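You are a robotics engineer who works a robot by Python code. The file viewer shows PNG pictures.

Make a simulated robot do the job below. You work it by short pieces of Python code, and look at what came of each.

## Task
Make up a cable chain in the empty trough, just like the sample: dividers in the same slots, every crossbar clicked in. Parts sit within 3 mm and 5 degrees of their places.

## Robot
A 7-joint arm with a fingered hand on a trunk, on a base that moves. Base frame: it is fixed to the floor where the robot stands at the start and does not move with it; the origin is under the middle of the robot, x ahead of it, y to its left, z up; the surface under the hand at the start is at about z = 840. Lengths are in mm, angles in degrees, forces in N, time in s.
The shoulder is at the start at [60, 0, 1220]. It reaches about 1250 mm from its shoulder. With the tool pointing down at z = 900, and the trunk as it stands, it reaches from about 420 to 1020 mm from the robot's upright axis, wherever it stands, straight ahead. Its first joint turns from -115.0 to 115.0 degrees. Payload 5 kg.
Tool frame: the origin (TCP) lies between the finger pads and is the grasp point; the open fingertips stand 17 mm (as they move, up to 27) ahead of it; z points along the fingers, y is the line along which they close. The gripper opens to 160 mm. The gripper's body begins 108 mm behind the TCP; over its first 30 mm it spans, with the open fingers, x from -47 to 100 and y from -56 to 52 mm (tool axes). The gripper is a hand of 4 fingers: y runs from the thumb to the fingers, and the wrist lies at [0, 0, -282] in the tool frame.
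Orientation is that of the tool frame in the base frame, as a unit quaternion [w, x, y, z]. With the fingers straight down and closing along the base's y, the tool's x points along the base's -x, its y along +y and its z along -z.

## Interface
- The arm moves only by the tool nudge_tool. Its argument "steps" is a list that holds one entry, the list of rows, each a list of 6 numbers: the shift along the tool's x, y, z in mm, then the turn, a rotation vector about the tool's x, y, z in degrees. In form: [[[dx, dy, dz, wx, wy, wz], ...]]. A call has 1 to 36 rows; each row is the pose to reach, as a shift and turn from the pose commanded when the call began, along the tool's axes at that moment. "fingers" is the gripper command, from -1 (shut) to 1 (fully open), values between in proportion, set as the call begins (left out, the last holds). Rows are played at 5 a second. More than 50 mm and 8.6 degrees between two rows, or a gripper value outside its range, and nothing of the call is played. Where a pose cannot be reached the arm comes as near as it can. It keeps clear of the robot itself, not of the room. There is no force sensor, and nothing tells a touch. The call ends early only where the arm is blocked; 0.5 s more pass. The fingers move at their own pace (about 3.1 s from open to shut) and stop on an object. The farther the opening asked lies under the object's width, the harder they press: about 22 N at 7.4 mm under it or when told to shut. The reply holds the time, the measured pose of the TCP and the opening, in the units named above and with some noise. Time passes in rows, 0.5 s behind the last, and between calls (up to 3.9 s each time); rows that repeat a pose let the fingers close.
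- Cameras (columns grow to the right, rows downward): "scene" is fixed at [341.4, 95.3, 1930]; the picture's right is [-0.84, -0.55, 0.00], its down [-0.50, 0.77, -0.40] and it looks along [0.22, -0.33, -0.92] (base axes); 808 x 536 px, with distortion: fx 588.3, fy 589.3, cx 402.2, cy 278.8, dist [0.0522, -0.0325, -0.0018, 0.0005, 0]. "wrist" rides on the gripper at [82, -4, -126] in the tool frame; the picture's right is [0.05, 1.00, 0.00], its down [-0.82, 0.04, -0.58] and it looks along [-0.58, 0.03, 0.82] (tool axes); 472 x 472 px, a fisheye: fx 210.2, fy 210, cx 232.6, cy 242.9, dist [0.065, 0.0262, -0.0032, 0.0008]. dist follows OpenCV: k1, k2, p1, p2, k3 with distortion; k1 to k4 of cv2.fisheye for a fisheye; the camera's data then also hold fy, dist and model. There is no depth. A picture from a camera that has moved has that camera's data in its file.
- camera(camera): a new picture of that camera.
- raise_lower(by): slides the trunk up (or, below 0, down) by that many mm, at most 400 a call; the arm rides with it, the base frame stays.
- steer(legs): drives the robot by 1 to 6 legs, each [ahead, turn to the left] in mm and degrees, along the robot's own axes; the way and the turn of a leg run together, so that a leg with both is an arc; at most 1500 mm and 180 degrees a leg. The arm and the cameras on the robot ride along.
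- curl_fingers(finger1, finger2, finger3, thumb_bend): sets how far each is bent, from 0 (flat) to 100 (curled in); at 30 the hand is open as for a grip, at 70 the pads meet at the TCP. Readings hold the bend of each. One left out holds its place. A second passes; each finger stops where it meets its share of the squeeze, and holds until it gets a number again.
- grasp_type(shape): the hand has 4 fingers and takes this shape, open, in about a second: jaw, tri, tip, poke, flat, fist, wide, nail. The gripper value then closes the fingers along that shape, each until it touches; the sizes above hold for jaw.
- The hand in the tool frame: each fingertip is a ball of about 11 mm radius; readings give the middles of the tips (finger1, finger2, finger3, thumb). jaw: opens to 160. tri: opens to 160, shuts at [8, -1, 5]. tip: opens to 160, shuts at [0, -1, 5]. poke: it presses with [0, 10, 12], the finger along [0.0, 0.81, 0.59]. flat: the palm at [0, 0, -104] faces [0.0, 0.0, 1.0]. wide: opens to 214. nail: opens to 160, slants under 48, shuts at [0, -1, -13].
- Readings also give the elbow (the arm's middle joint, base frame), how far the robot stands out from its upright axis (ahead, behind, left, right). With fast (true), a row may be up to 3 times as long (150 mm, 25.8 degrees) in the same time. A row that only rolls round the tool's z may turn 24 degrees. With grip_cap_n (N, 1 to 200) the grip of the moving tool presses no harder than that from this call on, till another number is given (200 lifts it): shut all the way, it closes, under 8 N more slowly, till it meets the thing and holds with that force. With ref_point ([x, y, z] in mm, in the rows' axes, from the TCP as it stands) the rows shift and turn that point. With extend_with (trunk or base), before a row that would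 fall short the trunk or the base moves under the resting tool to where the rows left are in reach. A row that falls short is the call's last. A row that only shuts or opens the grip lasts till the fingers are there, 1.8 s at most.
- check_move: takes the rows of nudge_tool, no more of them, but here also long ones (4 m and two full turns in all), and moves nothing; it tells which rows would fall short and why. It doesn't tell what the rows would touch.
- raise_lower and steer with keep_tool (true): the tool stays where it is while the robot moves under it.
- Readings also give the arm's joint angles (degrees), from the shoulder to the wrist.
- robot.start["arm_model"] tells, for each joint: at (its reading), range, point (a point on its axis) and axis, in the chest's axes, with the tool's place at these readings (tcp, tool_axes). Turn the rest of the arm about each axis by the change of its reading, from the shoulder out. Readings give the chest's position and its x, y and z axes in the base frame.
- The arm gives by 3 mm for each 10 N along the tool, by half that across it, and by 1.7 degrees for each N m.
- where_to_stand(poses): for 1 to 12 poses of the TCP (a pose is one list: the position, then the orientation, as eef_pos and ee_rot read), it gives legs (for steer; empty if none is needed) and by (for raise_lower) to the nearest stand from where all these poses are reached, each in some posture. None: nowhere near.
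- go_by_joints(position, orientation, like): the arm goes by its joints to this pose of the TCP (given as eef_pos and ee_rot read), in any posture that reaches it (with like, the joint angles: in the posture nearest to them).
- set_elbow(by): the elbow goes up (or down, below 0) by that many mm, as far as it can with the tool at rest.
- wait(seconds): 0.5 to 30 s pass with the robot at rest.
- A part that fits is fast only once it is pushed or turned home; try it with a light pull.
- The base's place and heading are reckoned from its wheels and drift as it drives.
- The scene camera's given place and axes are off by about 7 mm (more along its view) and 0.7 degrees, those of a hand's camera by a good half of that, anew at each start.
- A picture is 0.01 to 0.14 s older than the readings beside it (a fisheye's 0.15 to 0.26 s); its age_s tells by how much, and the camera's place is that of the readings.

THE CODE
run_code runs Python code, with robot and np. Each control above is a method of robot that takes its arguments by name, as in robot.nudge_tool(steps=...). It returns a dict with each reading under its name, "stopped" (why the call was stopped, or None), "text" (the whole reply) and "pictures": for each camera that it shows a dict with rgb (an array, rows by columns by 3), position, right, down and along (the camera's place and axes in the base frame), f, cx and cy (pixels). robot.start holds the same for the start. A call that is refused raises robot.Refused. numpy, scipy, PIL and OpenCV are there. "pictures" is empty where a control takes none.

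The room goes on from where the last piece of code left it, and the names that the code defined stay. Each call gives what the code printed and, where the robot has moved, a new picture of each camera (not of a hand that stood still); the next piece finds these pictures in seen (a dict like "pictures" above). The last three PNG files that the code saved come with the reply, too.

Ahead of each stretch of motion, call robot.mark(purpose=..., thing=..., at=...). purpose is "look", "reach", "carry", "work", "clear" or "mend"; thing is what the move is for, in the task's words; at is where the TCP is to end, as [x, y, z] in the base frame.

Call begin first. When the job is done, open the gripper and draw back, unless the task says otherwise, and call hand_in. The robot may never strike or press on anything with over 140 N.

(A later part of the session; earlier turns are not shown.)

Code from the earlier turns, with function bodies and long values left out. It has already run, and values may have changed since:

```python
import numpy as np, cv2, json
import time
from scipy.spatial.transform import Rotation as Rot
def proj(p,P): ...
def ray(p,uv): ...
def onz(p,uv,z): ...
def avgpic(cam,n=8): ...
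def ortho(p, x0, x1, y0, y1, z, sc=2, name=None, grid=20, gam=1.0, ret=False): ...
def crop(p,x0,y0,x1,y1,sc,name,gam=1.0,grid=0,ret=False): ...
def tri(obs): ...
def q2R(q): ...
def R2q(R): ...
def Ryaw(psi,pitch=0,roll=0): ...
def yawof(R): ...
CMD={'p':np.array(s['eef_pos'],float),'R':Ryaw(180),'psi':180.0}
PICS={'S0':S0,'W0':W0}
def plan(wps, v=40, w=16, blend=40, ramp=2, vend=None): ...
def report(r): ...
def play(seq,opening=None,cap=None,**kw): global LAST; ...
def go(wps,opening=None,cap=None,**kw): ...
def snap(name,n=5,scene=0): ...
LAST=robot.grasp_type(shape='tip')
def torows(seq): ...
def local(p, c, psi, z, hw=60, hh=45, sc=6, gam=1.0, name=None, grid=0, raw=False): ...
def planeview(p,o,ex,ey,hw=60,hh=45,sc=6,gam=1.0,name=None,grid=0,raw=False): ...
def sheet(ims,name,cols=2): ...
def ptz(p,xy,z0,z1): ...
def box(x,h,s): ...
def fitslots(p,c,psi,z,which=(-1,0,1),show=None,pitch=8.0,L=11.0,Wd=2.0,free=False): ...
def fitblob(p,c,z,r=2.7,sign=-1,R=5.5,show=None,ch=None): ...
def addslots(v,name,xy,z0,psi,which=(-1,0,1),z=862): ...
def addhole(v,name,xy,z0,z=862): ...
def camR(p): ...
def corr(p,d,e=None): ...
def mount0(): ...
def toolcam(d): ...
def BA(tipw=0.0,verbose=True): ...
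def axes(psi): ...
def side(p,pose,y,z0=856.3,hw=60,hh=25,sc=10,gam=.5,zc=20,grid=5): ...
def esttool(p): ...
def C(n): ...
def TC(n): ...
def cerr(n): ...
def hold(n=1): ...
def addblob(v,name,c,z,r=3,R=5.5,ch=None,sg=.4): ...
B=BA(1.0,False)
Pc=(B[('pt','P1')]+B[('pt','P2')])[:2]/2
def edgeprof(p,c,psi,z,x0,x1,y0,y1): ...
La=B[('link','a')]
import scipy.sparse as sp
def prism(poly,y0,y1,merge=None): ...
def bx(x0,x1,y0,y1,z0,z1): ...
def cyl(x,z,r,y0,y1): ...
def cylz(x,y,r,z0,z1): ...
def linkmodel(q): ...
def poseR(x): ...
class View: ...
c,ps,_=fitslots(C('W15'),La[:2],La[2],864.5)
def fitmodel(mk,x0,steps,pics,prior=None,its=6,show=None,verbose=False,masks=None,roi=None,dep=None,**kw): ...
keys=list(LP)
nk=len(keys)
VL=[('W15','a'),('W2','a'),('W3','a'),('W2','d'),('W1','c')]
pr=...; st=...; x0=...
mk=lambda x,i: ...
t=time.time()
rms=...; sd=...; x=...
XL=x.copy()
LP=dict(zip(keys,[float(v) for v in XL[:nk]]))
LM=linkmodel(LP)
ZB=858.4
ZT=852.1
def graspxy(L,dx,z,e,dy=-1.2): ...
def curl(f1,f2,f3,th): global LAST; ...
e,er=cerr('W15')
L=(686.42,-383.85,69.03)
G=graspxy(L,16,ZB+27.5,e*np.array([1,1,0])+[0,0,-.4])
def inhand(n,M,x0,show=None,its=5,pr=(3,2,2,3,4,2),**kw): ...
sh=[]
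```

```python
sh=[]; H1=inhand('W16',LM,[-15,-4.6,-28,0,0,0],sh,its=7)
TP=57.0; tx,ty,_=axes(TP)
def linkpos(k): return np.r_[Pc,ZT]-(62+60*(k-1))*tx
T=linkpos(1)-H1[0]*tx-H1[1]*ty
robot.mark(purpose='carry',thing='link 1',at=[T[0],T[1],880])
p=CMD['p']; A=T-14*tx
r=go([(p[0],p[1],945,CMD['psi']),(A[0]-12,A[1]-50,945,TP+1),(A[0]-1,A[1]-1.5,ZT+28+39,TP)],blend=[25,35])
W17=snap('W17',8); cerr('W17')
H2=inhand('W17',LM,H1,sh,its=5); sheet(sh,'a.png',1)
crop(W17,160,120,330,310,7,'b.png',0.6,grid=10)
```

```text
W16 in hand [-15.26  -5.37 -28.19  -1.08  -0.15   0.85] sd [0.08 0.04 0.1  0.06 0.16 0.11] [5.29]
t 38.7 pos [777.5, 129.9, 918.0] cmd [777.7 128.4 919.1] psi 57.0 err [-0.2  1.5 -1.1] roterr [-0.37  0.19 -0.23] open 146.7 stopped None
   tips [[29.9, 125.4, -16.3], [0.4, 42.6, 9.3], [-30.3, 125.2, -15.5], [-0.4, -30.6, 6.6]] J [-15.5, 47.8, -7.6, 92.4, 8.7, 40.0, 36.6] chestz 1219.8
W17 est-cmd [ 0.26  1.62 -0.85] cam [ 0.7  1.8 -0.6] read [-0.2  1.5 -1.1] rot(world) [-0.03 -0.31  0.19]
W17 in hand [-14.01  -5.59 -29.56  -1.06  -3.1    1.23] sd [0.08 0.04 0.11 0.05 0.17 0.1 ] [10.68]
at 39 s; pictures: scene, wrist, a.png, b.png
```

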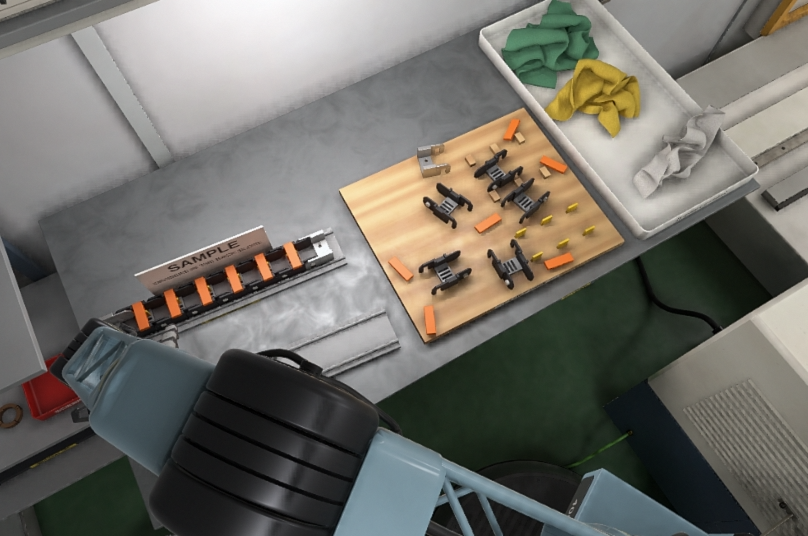

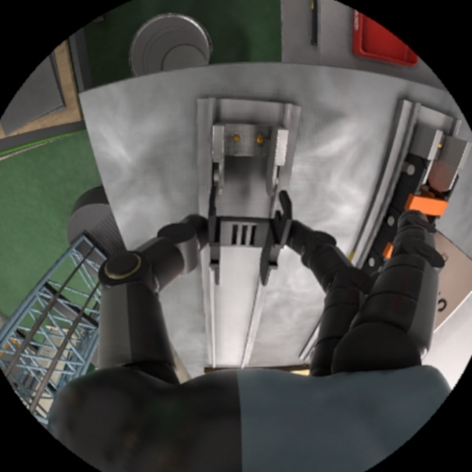

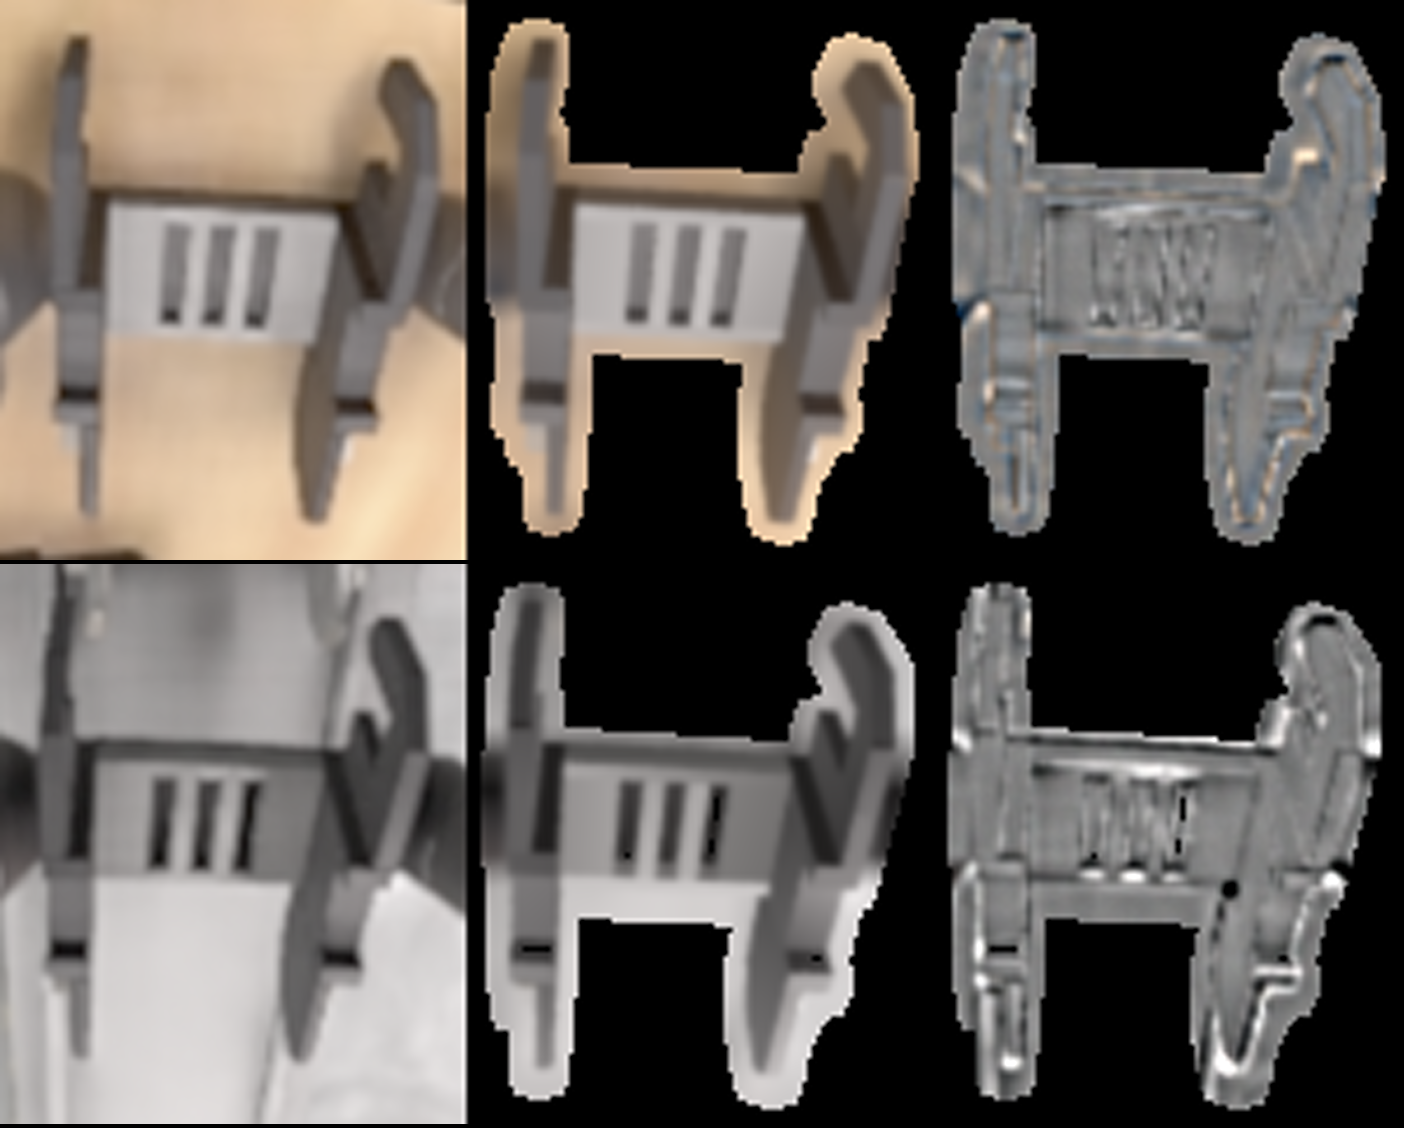

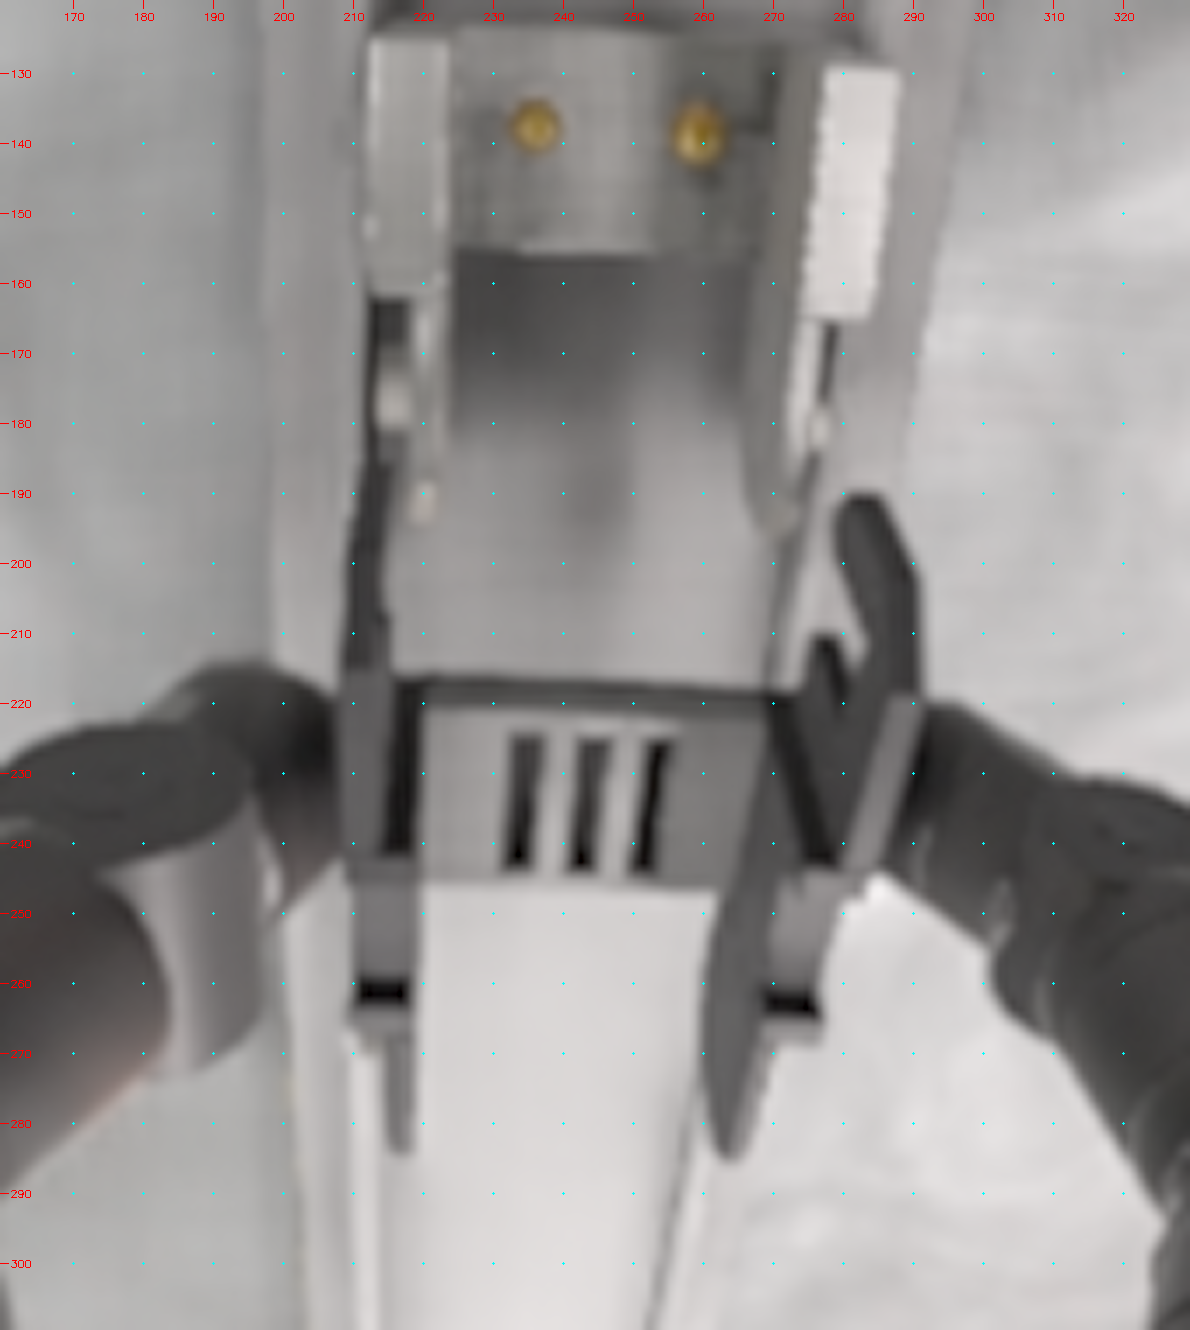

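```python
sh=[]
H2=inhand('W17',LM,[-13,-5.8,-30,-1,-7,1.2],sh,its=8,pr=(5,2,4,3,10,3))
BP=dict(H=33,yi=20.1,yio=23.2,yo=27.8,x0=-16,x1=12,xe=46.6,ch=7.75,fl=5,xp=32,pr=5.1,py=27.8,ph=12)
def fixedmodel(q,pins=True):
    H,xe,ch=q['H'],q['xe'],q['ch']; M=[]
    for g in (-1,1):
        M.append(prism([(q['x0'],0),(q['x0'],H),(-xe+ch,H),(-xe,H-ch),(-xe,ch),(-xe+ch,0)],g*q['yi'],g*q['yio']))
        M.append(cyl(-q['xp'],H/2,q['pr'],g*q['yio'],g*q['py']))
        M.append(bx(q['x0'],q['x1'],g*q['yi'],g*q['yo'],0,H))
        M.append(cylz(0,g*10,3,0,q['ph'] if pins else q['fl']+.05))
    M.append(bx(q['x0'],q['x1'],-q['yi'],q['yi'],0,q['fl']))
    return M
bk=['x0','x1','xe','fl','xp','H','yo','yio']; nb=len(bk)
x0=[BP[k] for k in bk]; st=[.3]*nb; pr=[1.5]*nb
VL=['W2','W3','W4']
for v in VL: x0+=[756.7,-458,ZB,-42.5,0,0]; st+=[.3,.3,.4,.5,0,0]; pr+=[1,1,.5,2,1,1]
mk=lambda x,i:[(fixedmodel({**BP,**dict(zip(bk,x[:nb]))},False),x[nb+6*i:nb+6*i+6])]
x,sd,rms=fitmodel(mk,x0,st,[C(v) for v in VL],prior=pr,its=6,show=sh,dep=lambda k,i:k<nb or (k-nb)//6==i,sig=.75)
print({k:(round(float(a),2),round(float(b),2)) for k,a,b in zip(bk,x,sd)},rms); print(x[nb:].reshape(-1,6).round(2))
XB=x.copy(); sheet(sh[:2]+sh[3:],'a.png',1)
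```

```text
W17 in hand [-12.85  -5.72 -30.85  -0.78  -6.99   1.29] sd [0.07 0.03 0.09 0.05 0.14 0.09] [8.53]
{'x0': (-16.27, 0.05), 'x1': (11.74, 0.07), 'xe': (47.48, 0.1), 'fl': (4.54, 0.13), 'xp': (32.13, 0.18), 'H': (33.11, 0.12), 'yo': (27.96, 0.04), 'yio': (22.5, 0.04)} [ 7.6  11.7  12.59]
[[ 756.53 -458.18  858.7   -42.26    0.      0.  ]
 [ 756.34 -457.85  857.78  -42.57    0.      0.  ]
 [ 756.19 -457.91  857.68  -42.2     0.      0.  ]]
at 39 s; pictures: a.png
```

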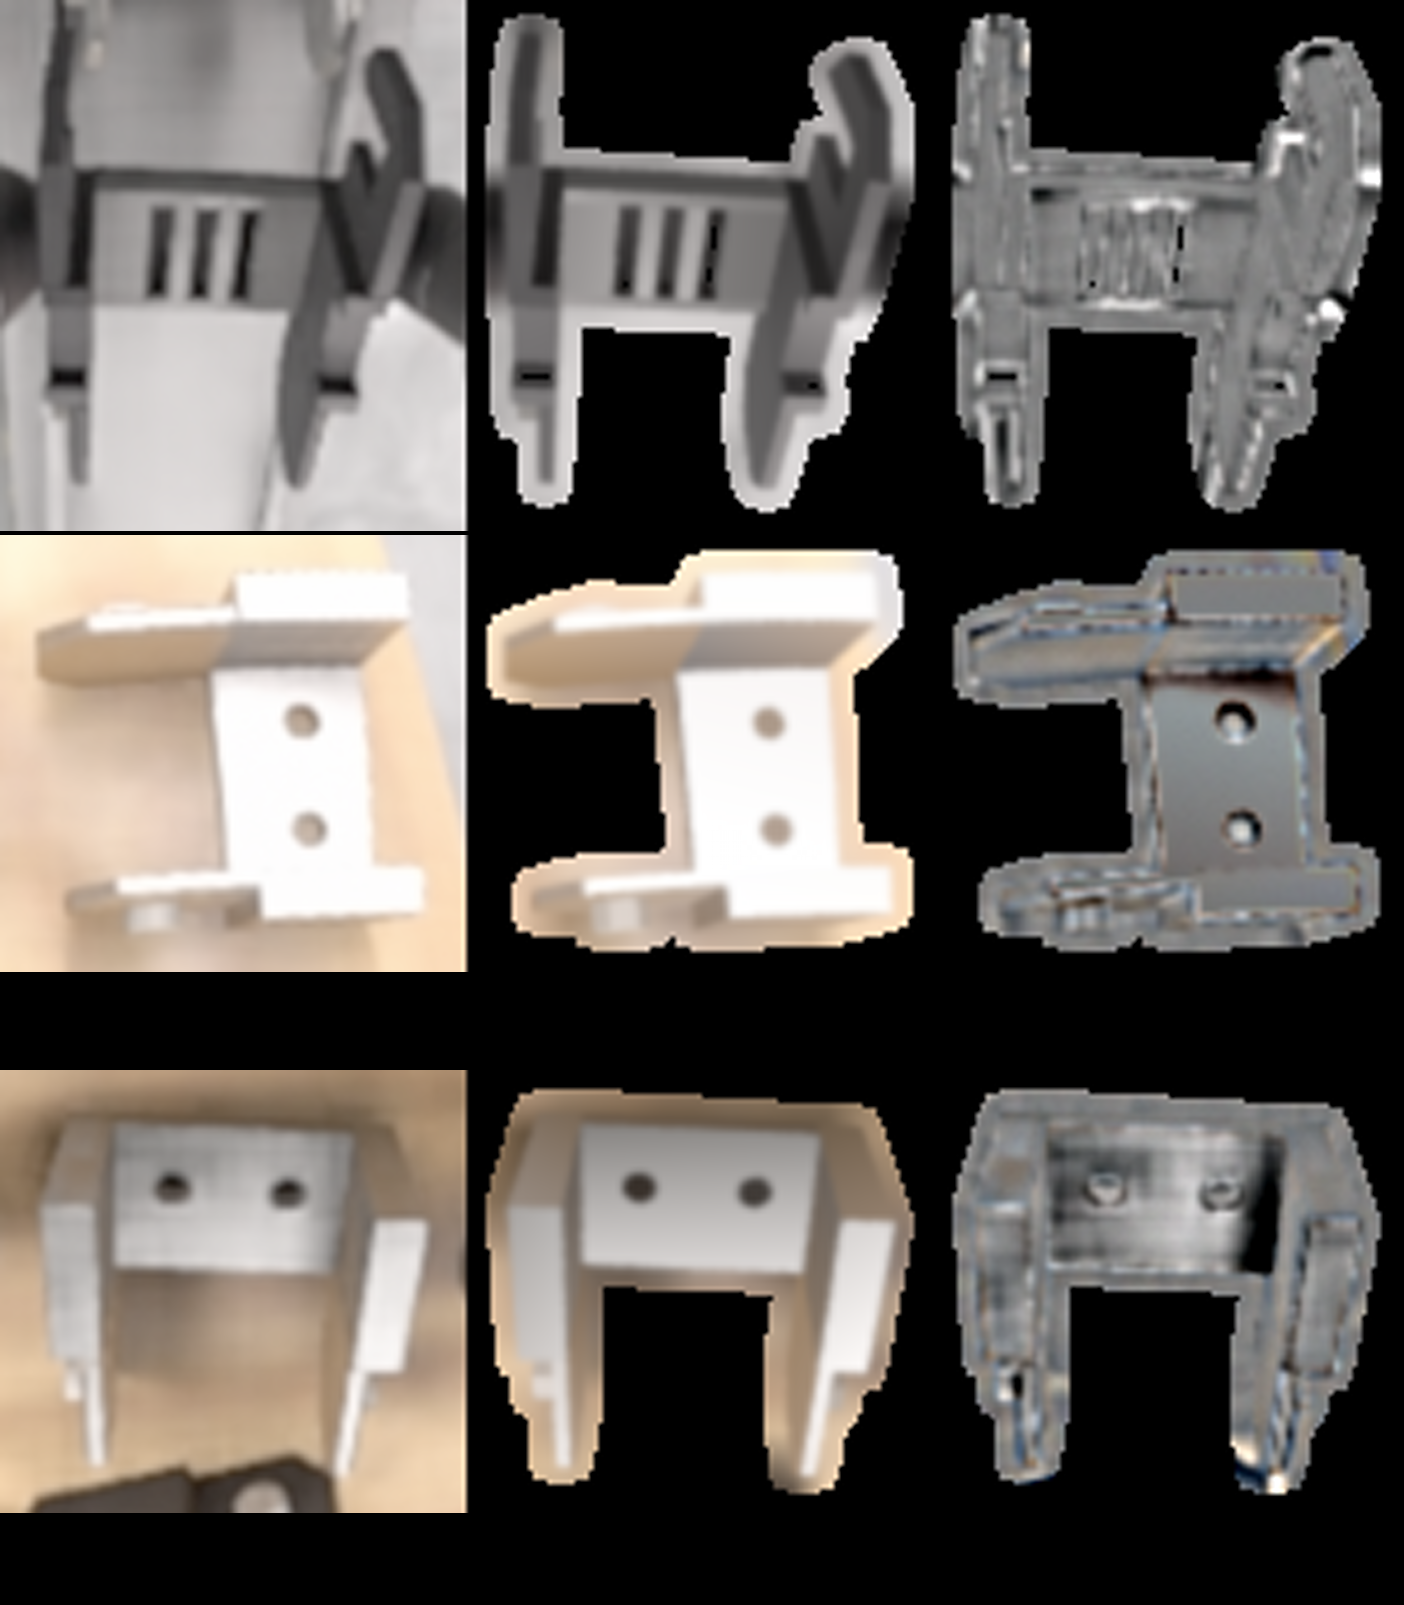

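```python
BP.update({k:float(a) for k,a in zip(bk,XB)}); BP['yio']=23.0; FM=fixedmodel(BP)
def fitpose(p,M,x0,prior,others=(),its=6,show=None,sig=.75,mask=None,xinit=None,pad=4,verbose=False,ctr=(0,0,16),ss=3):
    x0=np.array(x0,float); x=x0.copy() if xinit is None else np.array(xinit,float); prior=np.array(prior,float); others=list(others)
    v=View(p,[(M,x)],sig=sig,mask=mask,pad=pad,ss=ss); free=np.nonzero(prior)[0]; n=len(free)
    R=poseR(x); c=np.array(ctr,float); d=x[:3]+R@c-p['position']; d/=np.linalg.norm(d); a=np.cross(d,R[:,1]); a/=np.linalg.norm(a); b=np.cross(d,a)
    D=np.zeros((6,6))
    if (prior[:3]>0).all(): D[:3,0]=a*.3; D[:3,1]=b*.3; D[:3,2]=d*1.5
    else: D[:3,:3]=np.diag([.3,.3,.5])
    for k,sdeg in zip((3,4,5),(.6,2.0,1.2)):
        y=x.copy(); y[k]+=sdeg; D[k,k]=sdeg; D[:3,k]=R@c-poseR(y)@c
    D=D[np.ix_(free,free)]
    for it in range(its+1):
        ID=v.ids([(M,x)]+others); A=v.basis(ID); L=v.reg(); w=np.ones(len(A)); mu=v.I.mean(0); I=v.I-mu
        for _ in range(2):
            Aw=A*w[:,None]; Ni=np.linalg.inv(Aw.T@A+L); cc=Ni@(Aw.T@I); r=I-A@cc
            if _==0: w=1/(1+(r**2).mean(1)/12**2)
        v.last=v.render(ID,cc); rms=np.sqrt(np.mean(r**2)); v.fit=A@cc+mu; cost=np.mean(np.log1p((r**2).mean(1)/144))
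        if it==its: break
        J=[]
        for k in range(n):
            dd=np.zeros(6); dd[free]=D[:,k]
            Jk=v.Dn@(v.render(v.ids([(M,x+dd)]+others),cc)-v.render(v.ids([(M,x-dd)]+others),cc))/2
            J.append(Jk-A@(Ni@(Aw.T@Jk)))
        J=(np.array(J)*np.sqrt(w)[None,:,None]).reshape(n,-1); H=J@J.T/30**2; g=J@(r*np.sqrt(w)[:,None]).ravel()/30**2
        Pw=np.diag(1/prior[free]**2); H=H+D.T@Pw@D; g=g+D.T@Pw@(x0-x)[free]
        u=np.linalg.solve(H,g)*1.3; u*=min(1,4/np.abs(u).max()); x[free]+=D@u
        sd=np.zeros(6); sd[free]=np.sqrt(np.diag(D@np.linalg.inv(H)@D.T))
        if verbose: print(it,round(rms,2),round(cost,4),x.round(2))
        if it<2:
            lam,V=np.linalg.eigh(H); D=D@V@np.diag(np.clip(np.sqrt(np.median(lam)/lam),.7,1.8))
    if show is not None:
        a=v.p['rgb'][v.y0:v.y1,v.x0:v.x1].copy(); b=np.zeros_like(a); b[v.m]=v.fit; d=np.zeros_like(a); d[v.m]=128+3*(v.I-v.fit)
        im=np.concatenate([255*(np.clip(a,0,255)/255)**.6,255*(np.clip(b,0,255)/255)**.6,np.clip(d,0,255)],1); sc=min(1300/im.shape[1],8)
        show.append(np.clip(cv2.resize(im.astype(np.float32),None,fx=sc,fy=sc,interpolation=cv2.INTER_CUBIC),0,255).astype(np.uint8))
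    print('fit',x.round(2),'sd',sd.round(2) if its else '','rms',round(rms,2),round(cost,3))
    return x
def T4(x):
    T=np.eye(4); T[:3,:3]=poseR(x); T[:3,3]=x[:3]; return T
def X6(T): return np.r_[T[:3,3],Rot.from_matrix(T[:3,:3]).as_euler('ZYX',degrees=True)]
FL=np.diag([1,-1,-1.])
def toolT(n):
    t,R,_,_=esttool(PICS[n]); T=np.eye(4); T[:3,:3]=R@FL; T[:3,3]=t; return T
def cmdT():
    T=np.eye(4); T[:3,:3]=CMD['R']@FL; T[:3,3]=CMD['p']; return T
def ballmodel(r=11):
    k=np.arange(40)+.5; ph=np.arccos(1-2*k/40); th=np.pi*(1+5**.5)*k
    N=np.c_[np.cos(th)*np.sin(ph),np.sin(th)*np.sin(ph),np.cos(ph)]
    return [dict(N=N.astype(np.float32),D=np.full(40,r*.98,np.float32),V=N*r*1.05,ids=np.zeros(40,int))]
BALL=ballmodel(10.3); BALLT=ballmodel(11)
def tipobjs(n):
    t=np.array(PICS[n]['read']['fingertips'])*[1,-1,-1]
    return [(BALL,np.r_[0,t[1][1:],0,0,0]),(BALLT,np.r_[0,t[3][1:],0,0,0])]
TM=[bx(-460,32.4,-44,44,-12,0),bx(-460,32.4,29.3,33.3,0,8),bx(-460,32.4,-33.3,-29.3,0,8)]
def troughmodel(x0,x1):
    xs=np.r_[np.arange(x0,x1,40),x1]; M=[]
    for a,b in zip(xs[:-1],xs[1:]): M+=[bx(a,b,-44,-33.3,-12,0),bx(a,b,33.3,44,-12,0),bx(a,b,29.3,33.3,-12,8),bx(a,b,-33.3,-29.3,-12,8)]
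    return M
sh=[]; Tw=toolT('W17'); Fw=np.r_[Pc,ZT,TP,0,0]; F0=X6(np.linalg.inv(Tw)@T4(Fw)); print(F0)
TR=(troughmodel(-200,32.4),F0)
H2=fitpose(TC('W17'),LM,H2,[5,2,4,3,10,3],others=tipobjs('W17')+[(FM,F0),TR],show=sh,verbose=True)
F1=fitpose(TC('W17'),FM,F0,[2,2,.5,2,.2,.2],others=[(LM,H2),TR],show=sh,verbose=True)
print(X6(Tw@T4(F1)))
sheet(sh,'a.png',1)
```

```text
[ 60.85327055  -5.94940589 -66.32748743  -0.19446652   0.14281739   0.27419895]
0 7.37 0.1933 [-12.79  -5.69 -30.79  -0.71  -7.11   1.39]
1 7.37 0.192 [-12.79  -5.68 -30.78  -0.7   -7.08   1.44]
2 7.34 0.191 [-12.79  -5.68 -30.8   -0.71  -7.1    1.43]
3 7.35 0.192 [-12.79  -5.68 -30.8   -0.71  -7.1    1.43]
4 7.36 0.1921 [-12.79  -5.68 -30.8   -0.71  -7.1    1.43]
5 7.36 0.1921 [-12.79  -5.68 -30.8   -0.71  -7.11   1.43]
fit [-12.79  -5.68 -30.8   -0.71  -7.11   1.43] sd [0.08 0.04 0.11 0.05 0.15 0.09] rms 7.35 0.192
0 14.6 0.5602 [ 60.96  -5.69 -67.68  -0.02   0.22   0.06]
1 12.58 0.4724 [ 61.12  -5.36 -68.03   0.49   0.16   0.11]
2 11.85 0.4364 [ 61.26  -5.23 -67.9    0.65   0.01   0.2 ]
3 11.83 0.437 [ 61.29  -5.23 -67.89   0.67   0.     0.2 ]
4 11.82 0.4361 [ 61.31  -5.22 -67.88   0.67  -0.01   0.19]
5 11.83 0.4368 [ 61.32  -5.22 -67.87   0.67  -0.02   0.2 ]
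fit [ 61.32  -5.22 -67.87   0.67  -0.02   0.2 ] sd [0.1  0.09 0.24 0.1  0.16 0.16] rms 11.83 0.437
[815.94286526 178.71756684 850.55111962  57.86082585  -0.15386012  -0.08061311]
at 39 s; pictures: a.png
```

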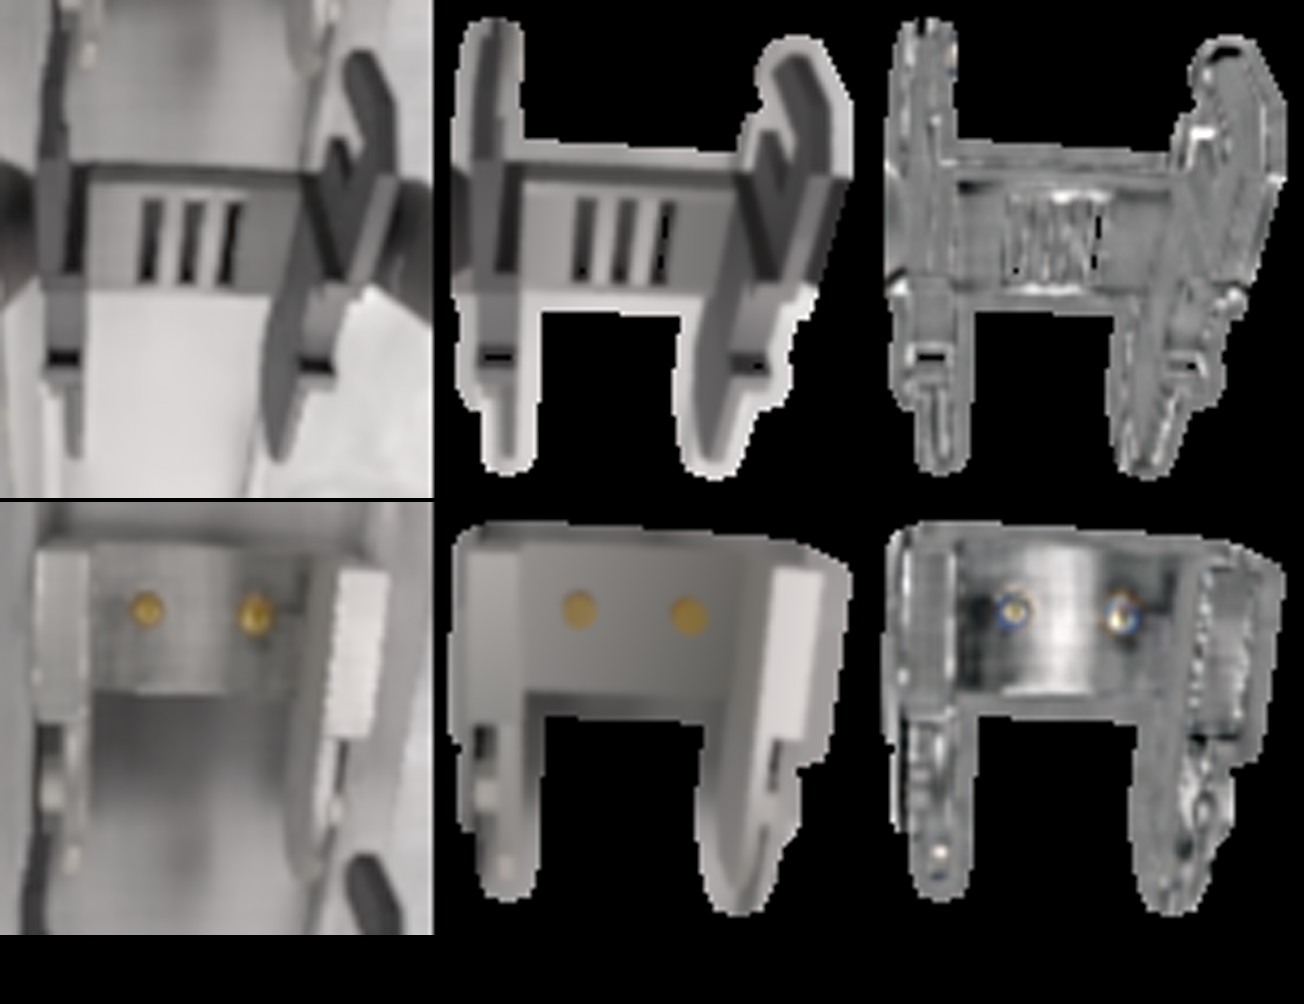

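```python
def T2q(T):
    x=X6(T); psi=x[3]+360*np.round((CMD['psi']-x[3])/360); return np.r_[x[:3],psi,-x[4],x[5]]
def Tz(dz,dx=0,dy=0,dyaw=0): return T4(np.array([dx,dy,dz,dyaw,0,0.]))
def creep(H,dp,piv=(0,0,-8)):
    P=T4(np.r_[piv,0,0,0.]); return X6(P@T4(np.array([0,0,0,0,dp,0.]))@np.linalg.inv(P)@T4(H))
Lt=T4(F1)@Tz(0,-32.1)@Tz(0,0,0,-.45)@Tz(0,-30)
Tc=cmdT(); Hp=creep(H2,-2.0)
q=T2q(Tc@Lt@Tz(37)@np.linalg.inv(T4(Hp))); print(q)
r=go([q],v=10)
W18=snap('W18',8); cerr('W18')
sh=[]; D=np.linalg.inv(cmdT())@Tc; F0=X6(D@T4(F1)); TR=(TR[0],X6(np.linalg.inv(toolT('W18'))@T4(Fw)))
H3=fitpose(TC('W18'),LM,Hp,[5,2,4,3,10,3],others=tipobjs('W18')+[(FM,F0),TR],show=sh)
print(F0.round(2))
F2=fitpose(TC('W18'),FM,F0,[1,1,.4,.3,.2,.2],others=[(LM,H3),TR],show=sh)
print('link in bracket frame',X6(np.linalg.inv(T4(F2))@T4(H3)).round(2))
sheet(sh,'a.png',1); crop(W18,160,120,330,310,7,'b.png',0.6,grid=10)
```

```text
[785.78147573 142.12214518 917.02799091  57.73163404  -9.10702936  -1.16435939]
t 40.0 pos [785.0, 143.5, 915.1] cmd [785.8 142.1 917. ] psi 57.7 err [-0.8  1.4 -1.9] roterr [-0.06 -0.08 -0.03] open 146.7 stopped None
   tips [[29.9, 125.4, -16.3], [0.4, 42.6, 9.3], [-30.3, 125.2, -15.5], [-0.4, -30.6, 6.6]] J [-22.4, 52.1, -12.9, 84.9, 3.7, 49.4, 43.4] chestz 1219.8
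W18 est-cmd [-0.16  1.92 -1.24] cam [ 0.5  2.5 -0.5] read [-0.8  1.4 -1.9] rot(world) [-0.17 -0.05  0.04]
fit [-12.81  -5.66 -30.85  -0.75  -7.25   1.55] sd [0.08 0.04 0.11 0.05 0.16 0.09] rms 7.05 0.185
[ 55.2   -5.32 -57.91  -0.25  -9.12   1.39]
fit [ 54.07  -6.27 -58.27  -0.25  -9.36   1.45] sd [0.1  0.09 0.22 0.11 0.16 0.16] rms 9.85 0.332
link in bracket frame [-61.54   1.28  37.91  -0.55   2.09   0.02]
at 40 s; pictures: scene, wrist, a.png, b.png
```

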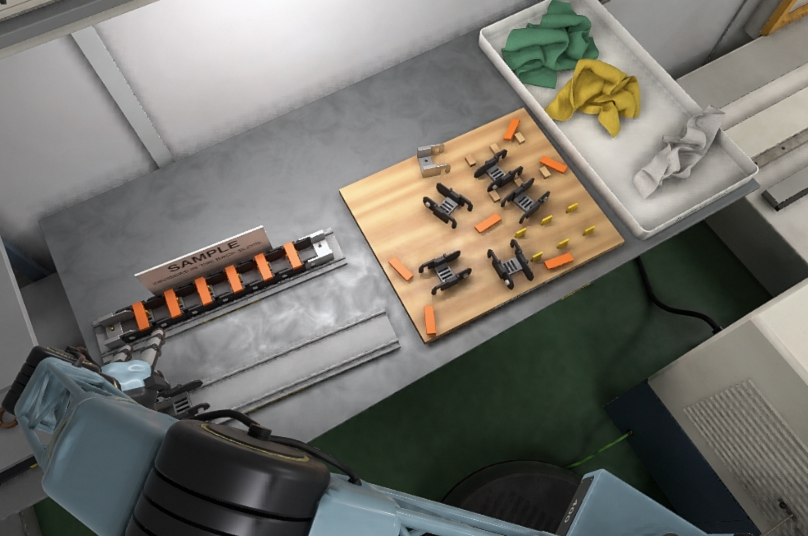

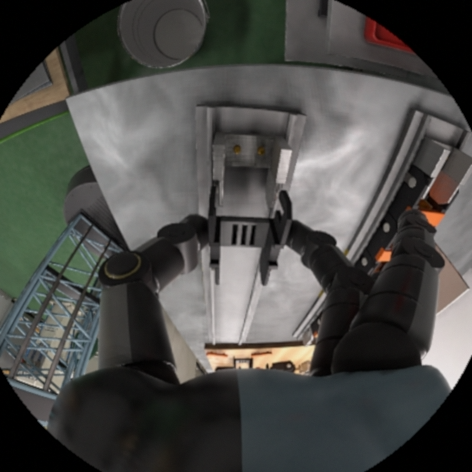

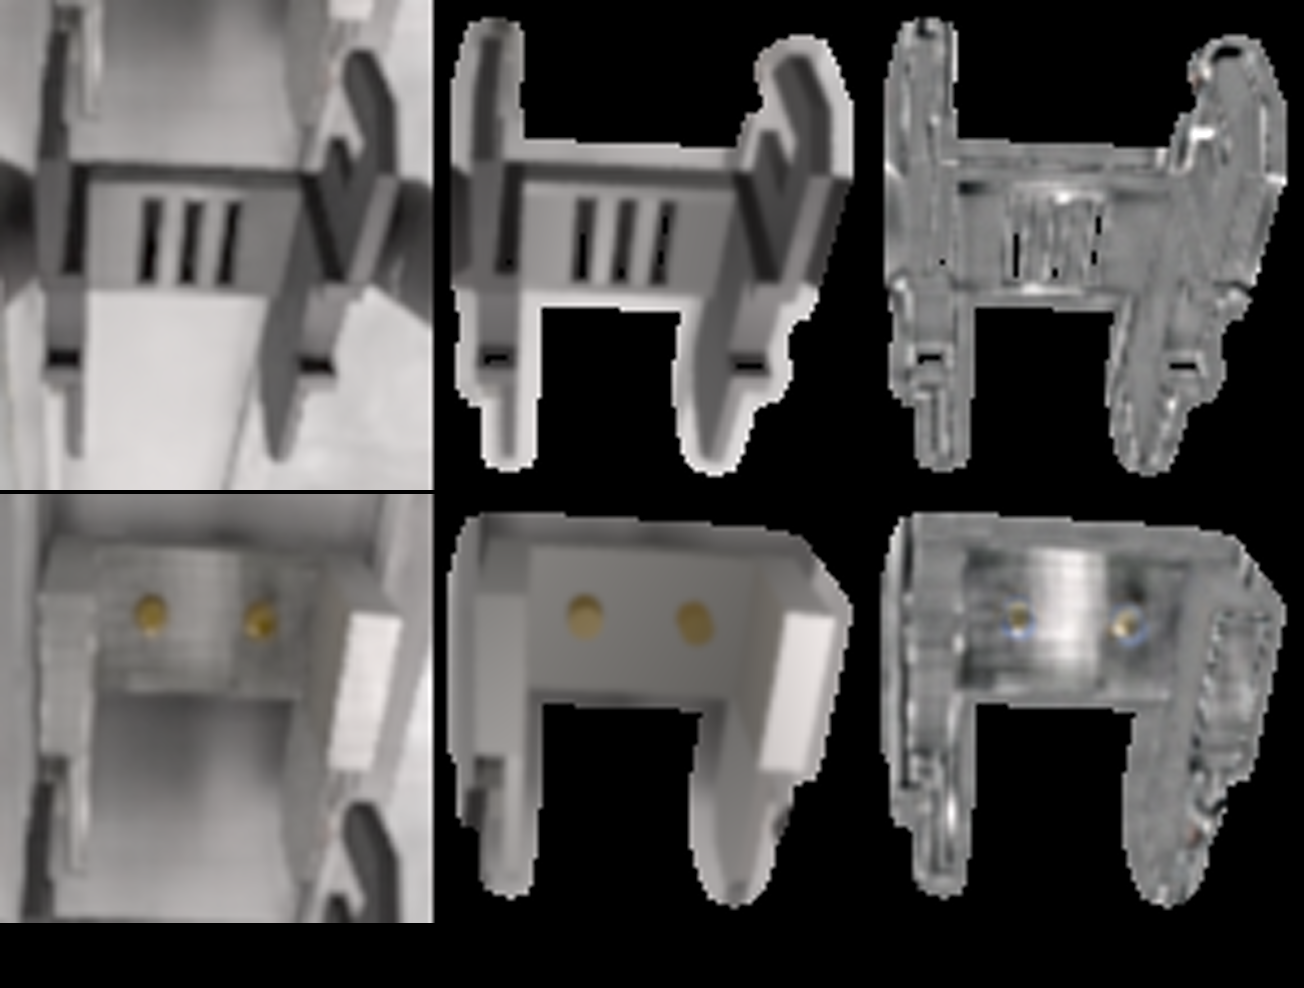

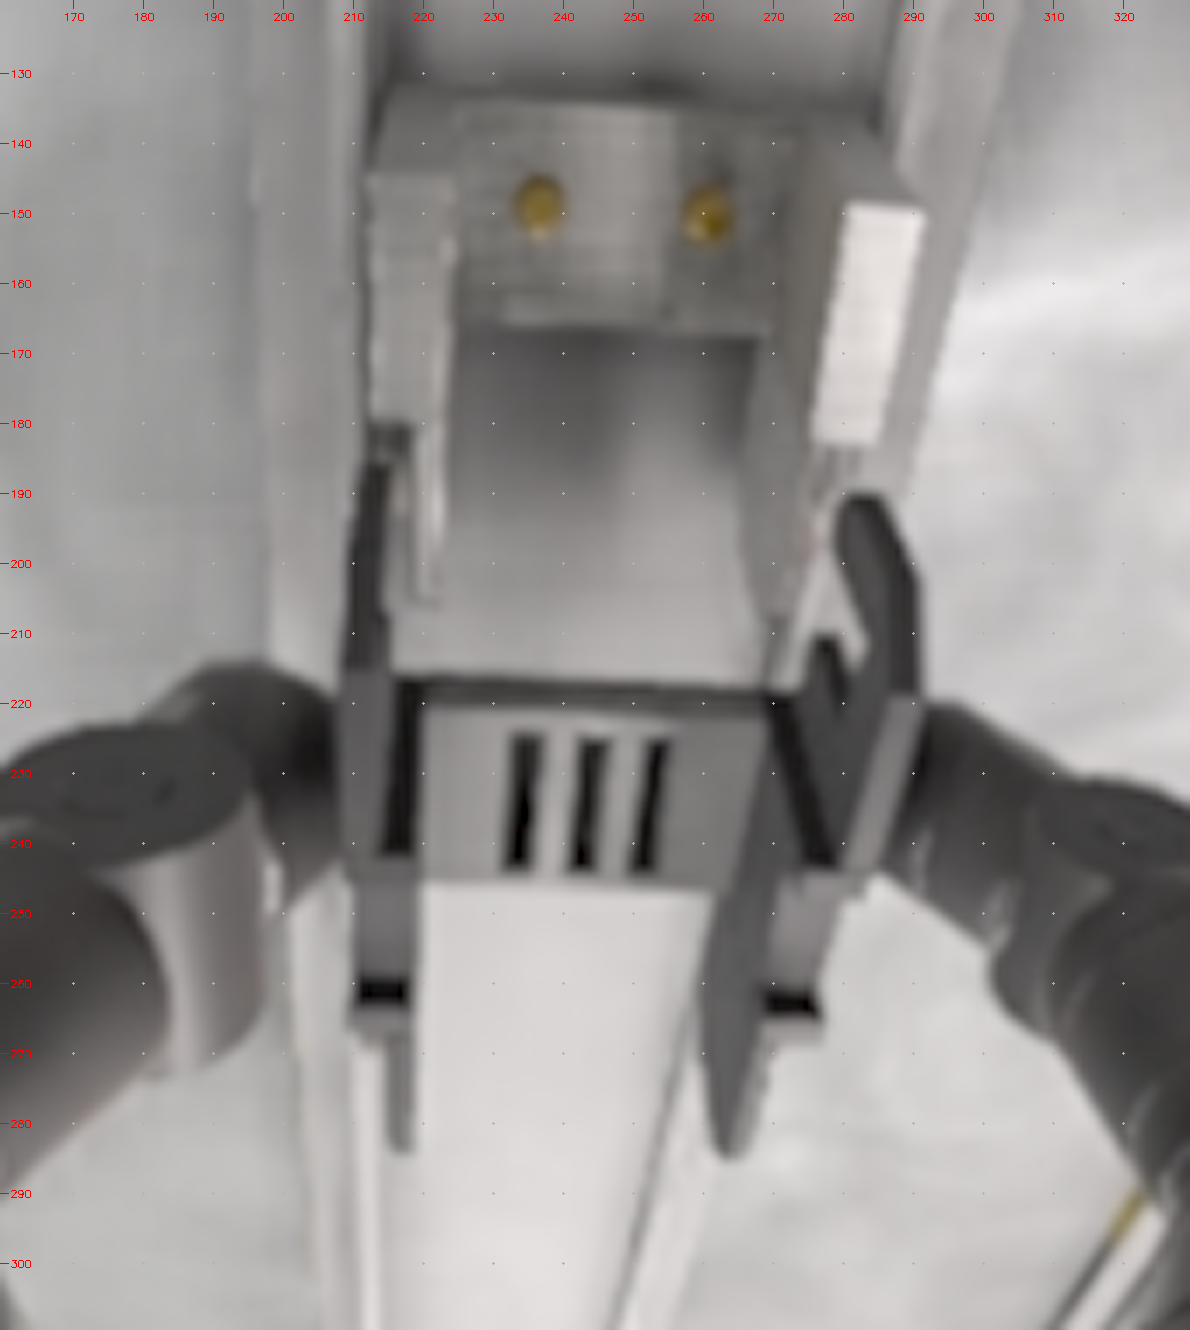

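```python
Tc=cmdT(); Lt=T4(F2)@Tz(0,-32.1)@Tz(0,0,0,-.45)@Tz(0,-30)
Q=lambda dz: T2q(Tc@Lt@Tz(dz)@np.linalg.inv(T4(H3)))
r=play([Q(36.5),Q(35.5),Q(33),Q(30),Q(26)])
W19=snap('W19',8); cerr('W19')
sh=[]; D=np.linalg.inv(cmdT())@Tc; F0=X6(D@T4(F2)); TR=(TR[0],X6(np.linalg.inv(toolT('W19'))@T4(Fw)))
H4=fitpose(TC('W19'),LM,H3,[5,2,4,3,10,3],others=tipobjs('W19')+[(FM,F0),TR],show=sh,its=4)
print(F0.round(2))
F3=fitpose(TC('W19'),FM,F0,[1,1,.4,.3,.2,.2],others=[(LM,H4),TR],show=sh,its=4)
print('link in bracket frame',X6(np.linalg.inv(T4(F3))@T4(H4)).round(2))
crop(W19,160,120,330,310,7,'b.png',0.6,grid=10)
```

```text
t 41.4 pos [785.1, 141.2, 904.4] cmd [785.7 140.3 905.7] psi 57.8 err [-0.6  0.9 -1.3] roterr [ 0.   -0.06 -0.02] open 146.7 stopped None
   tips [[29.9, 125.4, -16.3], [0.4, 42.6, 9.3], [-30.3, 125.2, -15.5], [-0.4, -30.6, 6.6]] J [-20.9, 52.1, -11.7, 86.5, 4.8, 46.2, 42.0] chestz 1219.8
W19 est-cmd [-0.46  1.14 -0.46] cam [-0.3  1.4  0.4] read [-0.6  0.9 -1.3] rot(world) [-0.08  0.05 -0.03]
fit [-12.29  -5.6  -30.84  -0.62  -8.12   1.54] sd [0.09 0.04 0.12 0.06 0.16 0.1 ] rms 7.09 0.191
[ 52.08  -5.55 -48.78  -0.3   -7.27   1.49]
fit [ 52.84  -5.05 -49.53  -0.28  -7.31   1.34] sd [0.09 0.08 0.23 0.11 0.15 0.15] rms 8.07 0.262
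link in bracket frame [-62.22  -0.25  26.84  -0.32  -0.81   0.16]
at 41 s; pictures: scene, wrist, b.png
```

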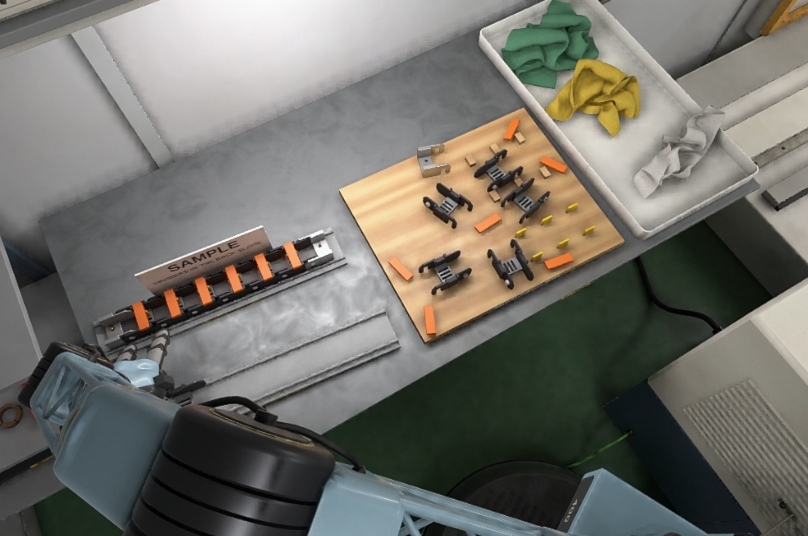

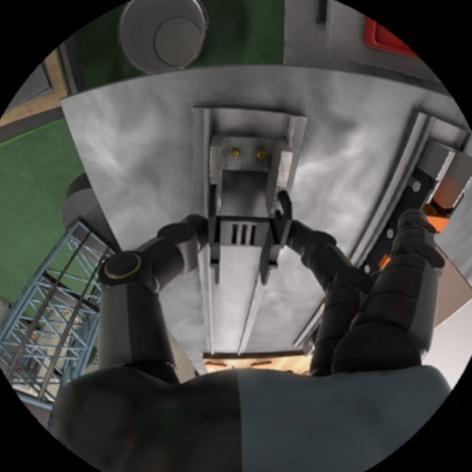

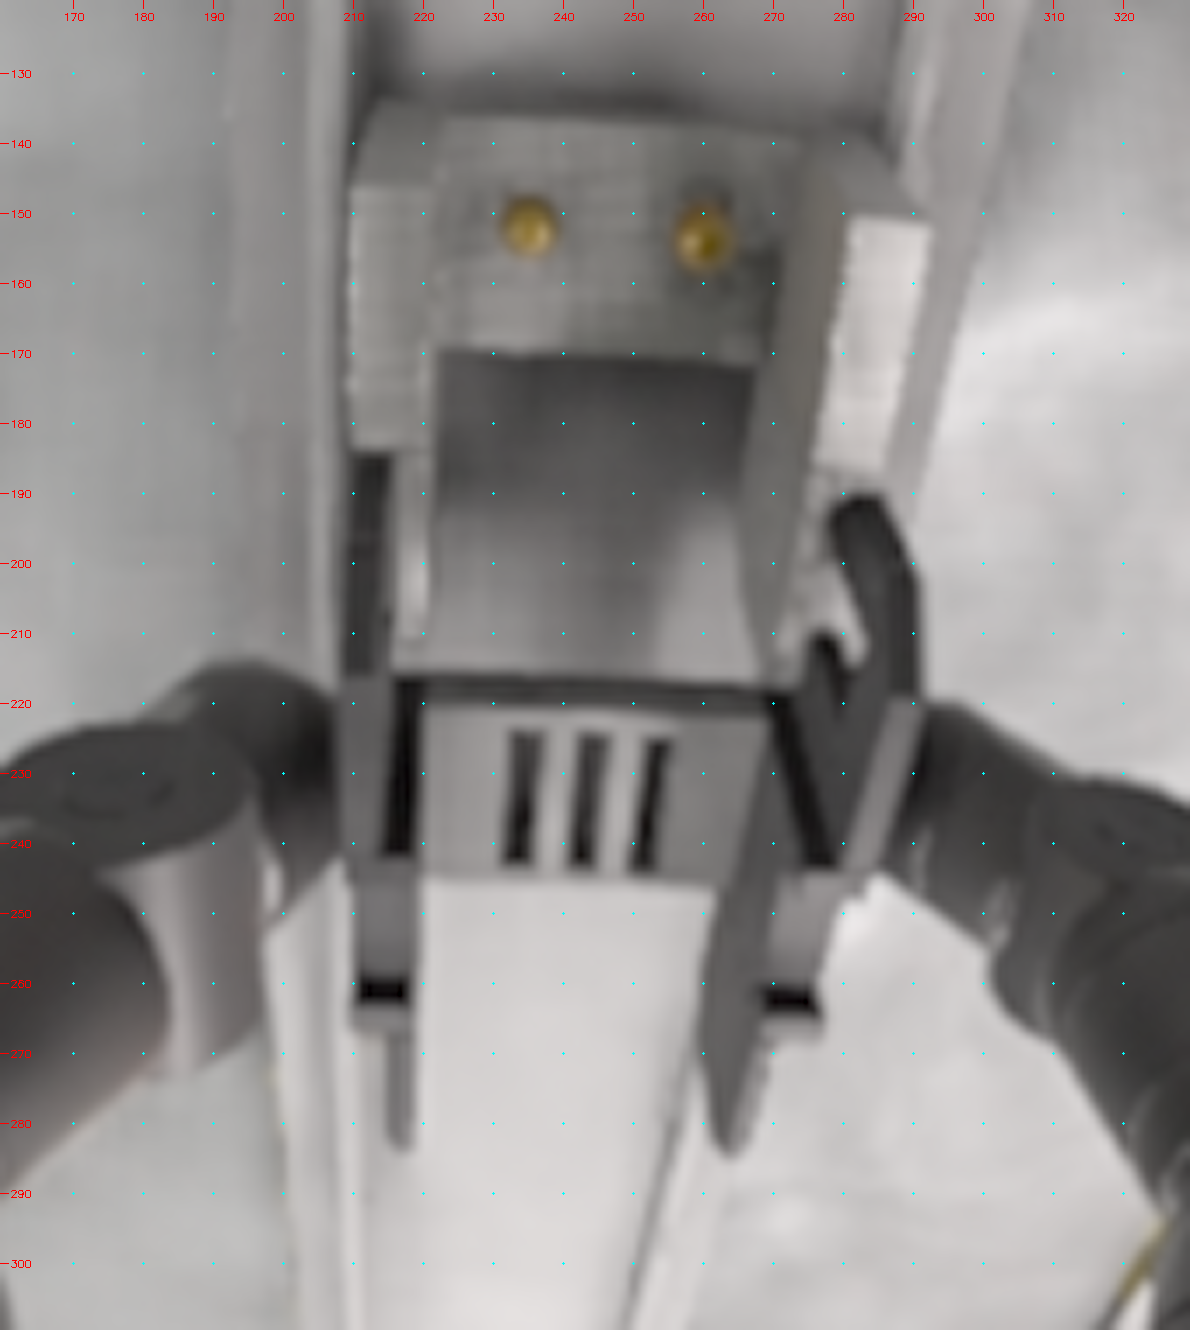

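```python
Tc=cmdT(); Lt=T4(F3)@Tz(0,-32.1)@Tz(0,0,0,-.45)@Tz(0,-30)
Q=lambda dz: T2q(Tc@Lt@Tz(dz)@np.linalg.inv(T4(H4)))
r=play([Q(z) for z in (24,20.5,16.5,12.5,8.5,5,2,-1)])
W20=snap('W20',8); cerr('W20')
def both(n,Hs,Fs,M2,Tprev,its=5,M1=None):
    M1=M1 or LM; sh=[]; D=np.linalg.inv(toolT(n))@Tprev; F0=X6(D@T4(Fs)); tr=(TR[0],X6(np.linalg.inv(toolT(n))@T4(Fw)))
    H=fitpose(TC(n),M1,Hs,[5,2,4,3,10,3],others=tipobjs(n)+[(M2,F0),tr],show=sh,its=its)
    F=fitpose(TC(n),M2,F0,[1,1,1,.5,.5,.3],others=[(M1,H),tr],show=sh,its=its)
    print('   F0',F0.round(2)); print('held part in the frame of the one before',X6(np.linalg.inv(T4(F))@T4(H)).round(2)); print('world: held',X6(toolT(n)@T4(H)).round(2),'before',X6(toolT(n)@T4(F)).round(2))
    sheet(sh,'a.png',1); crop(PICS[n],160,120,330,310,6,'b.png',0.6,grid=10)
    return H,F
H5,F4=both('W20',H4,F3,FM,toolT('W19'))
```

```text
t 43.2 pos [785.2, 141.6, 879.8] cmd [785.6 141.2 877.6] psi 57.7 err [-0.4  0.4  2.2] roterr [-0.09  0.23  0.01] open 146.7 stopped None
   tips [[29.9, 125.4, -16.3], [0.4, 42.6, 9.3], [-30.3, 125.2, -15.5], [-0.4, -30.6, 6.6]] J [-21.3, 54.5, -11.9, 85.6, 4.7, 45.1, 42.6] chestz 1219.9
W20 est-cmd [0.44 1.29 2.05] cam [1.3 2.2 1.9] read [-0.4  0.4  2.2] rot(world) [ 0.09 -0.24 -0.  ]
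fit [-12.66  -5.6  -30.75  -0.86  -7.34   1.49] sd [0.14 0.05 0.18 0.07 0.21 0.12] rms 7.97 0.228
fit [ 48.83  -5.81 -24.29  -0.39  -8.06   1.76] sd [0.09 0.07 0.15 0.08 0.17 0.15] rms 13.72 0.481
   F0 [ 48.62  -5.22 -23.89  -0.19  -7.84   1.64]
held part in the frame of the one before [-61.79  -0.15   2.23  -0.49   0.7   -0.34]
world: held [782.6  125.02 851.05  56.98   0.27  -0.13] before [815.7  177.21 849.28  57.46  -0.43   0.2 ]
at 43 s; pictures: scene, wrist, a.png, b.png
```

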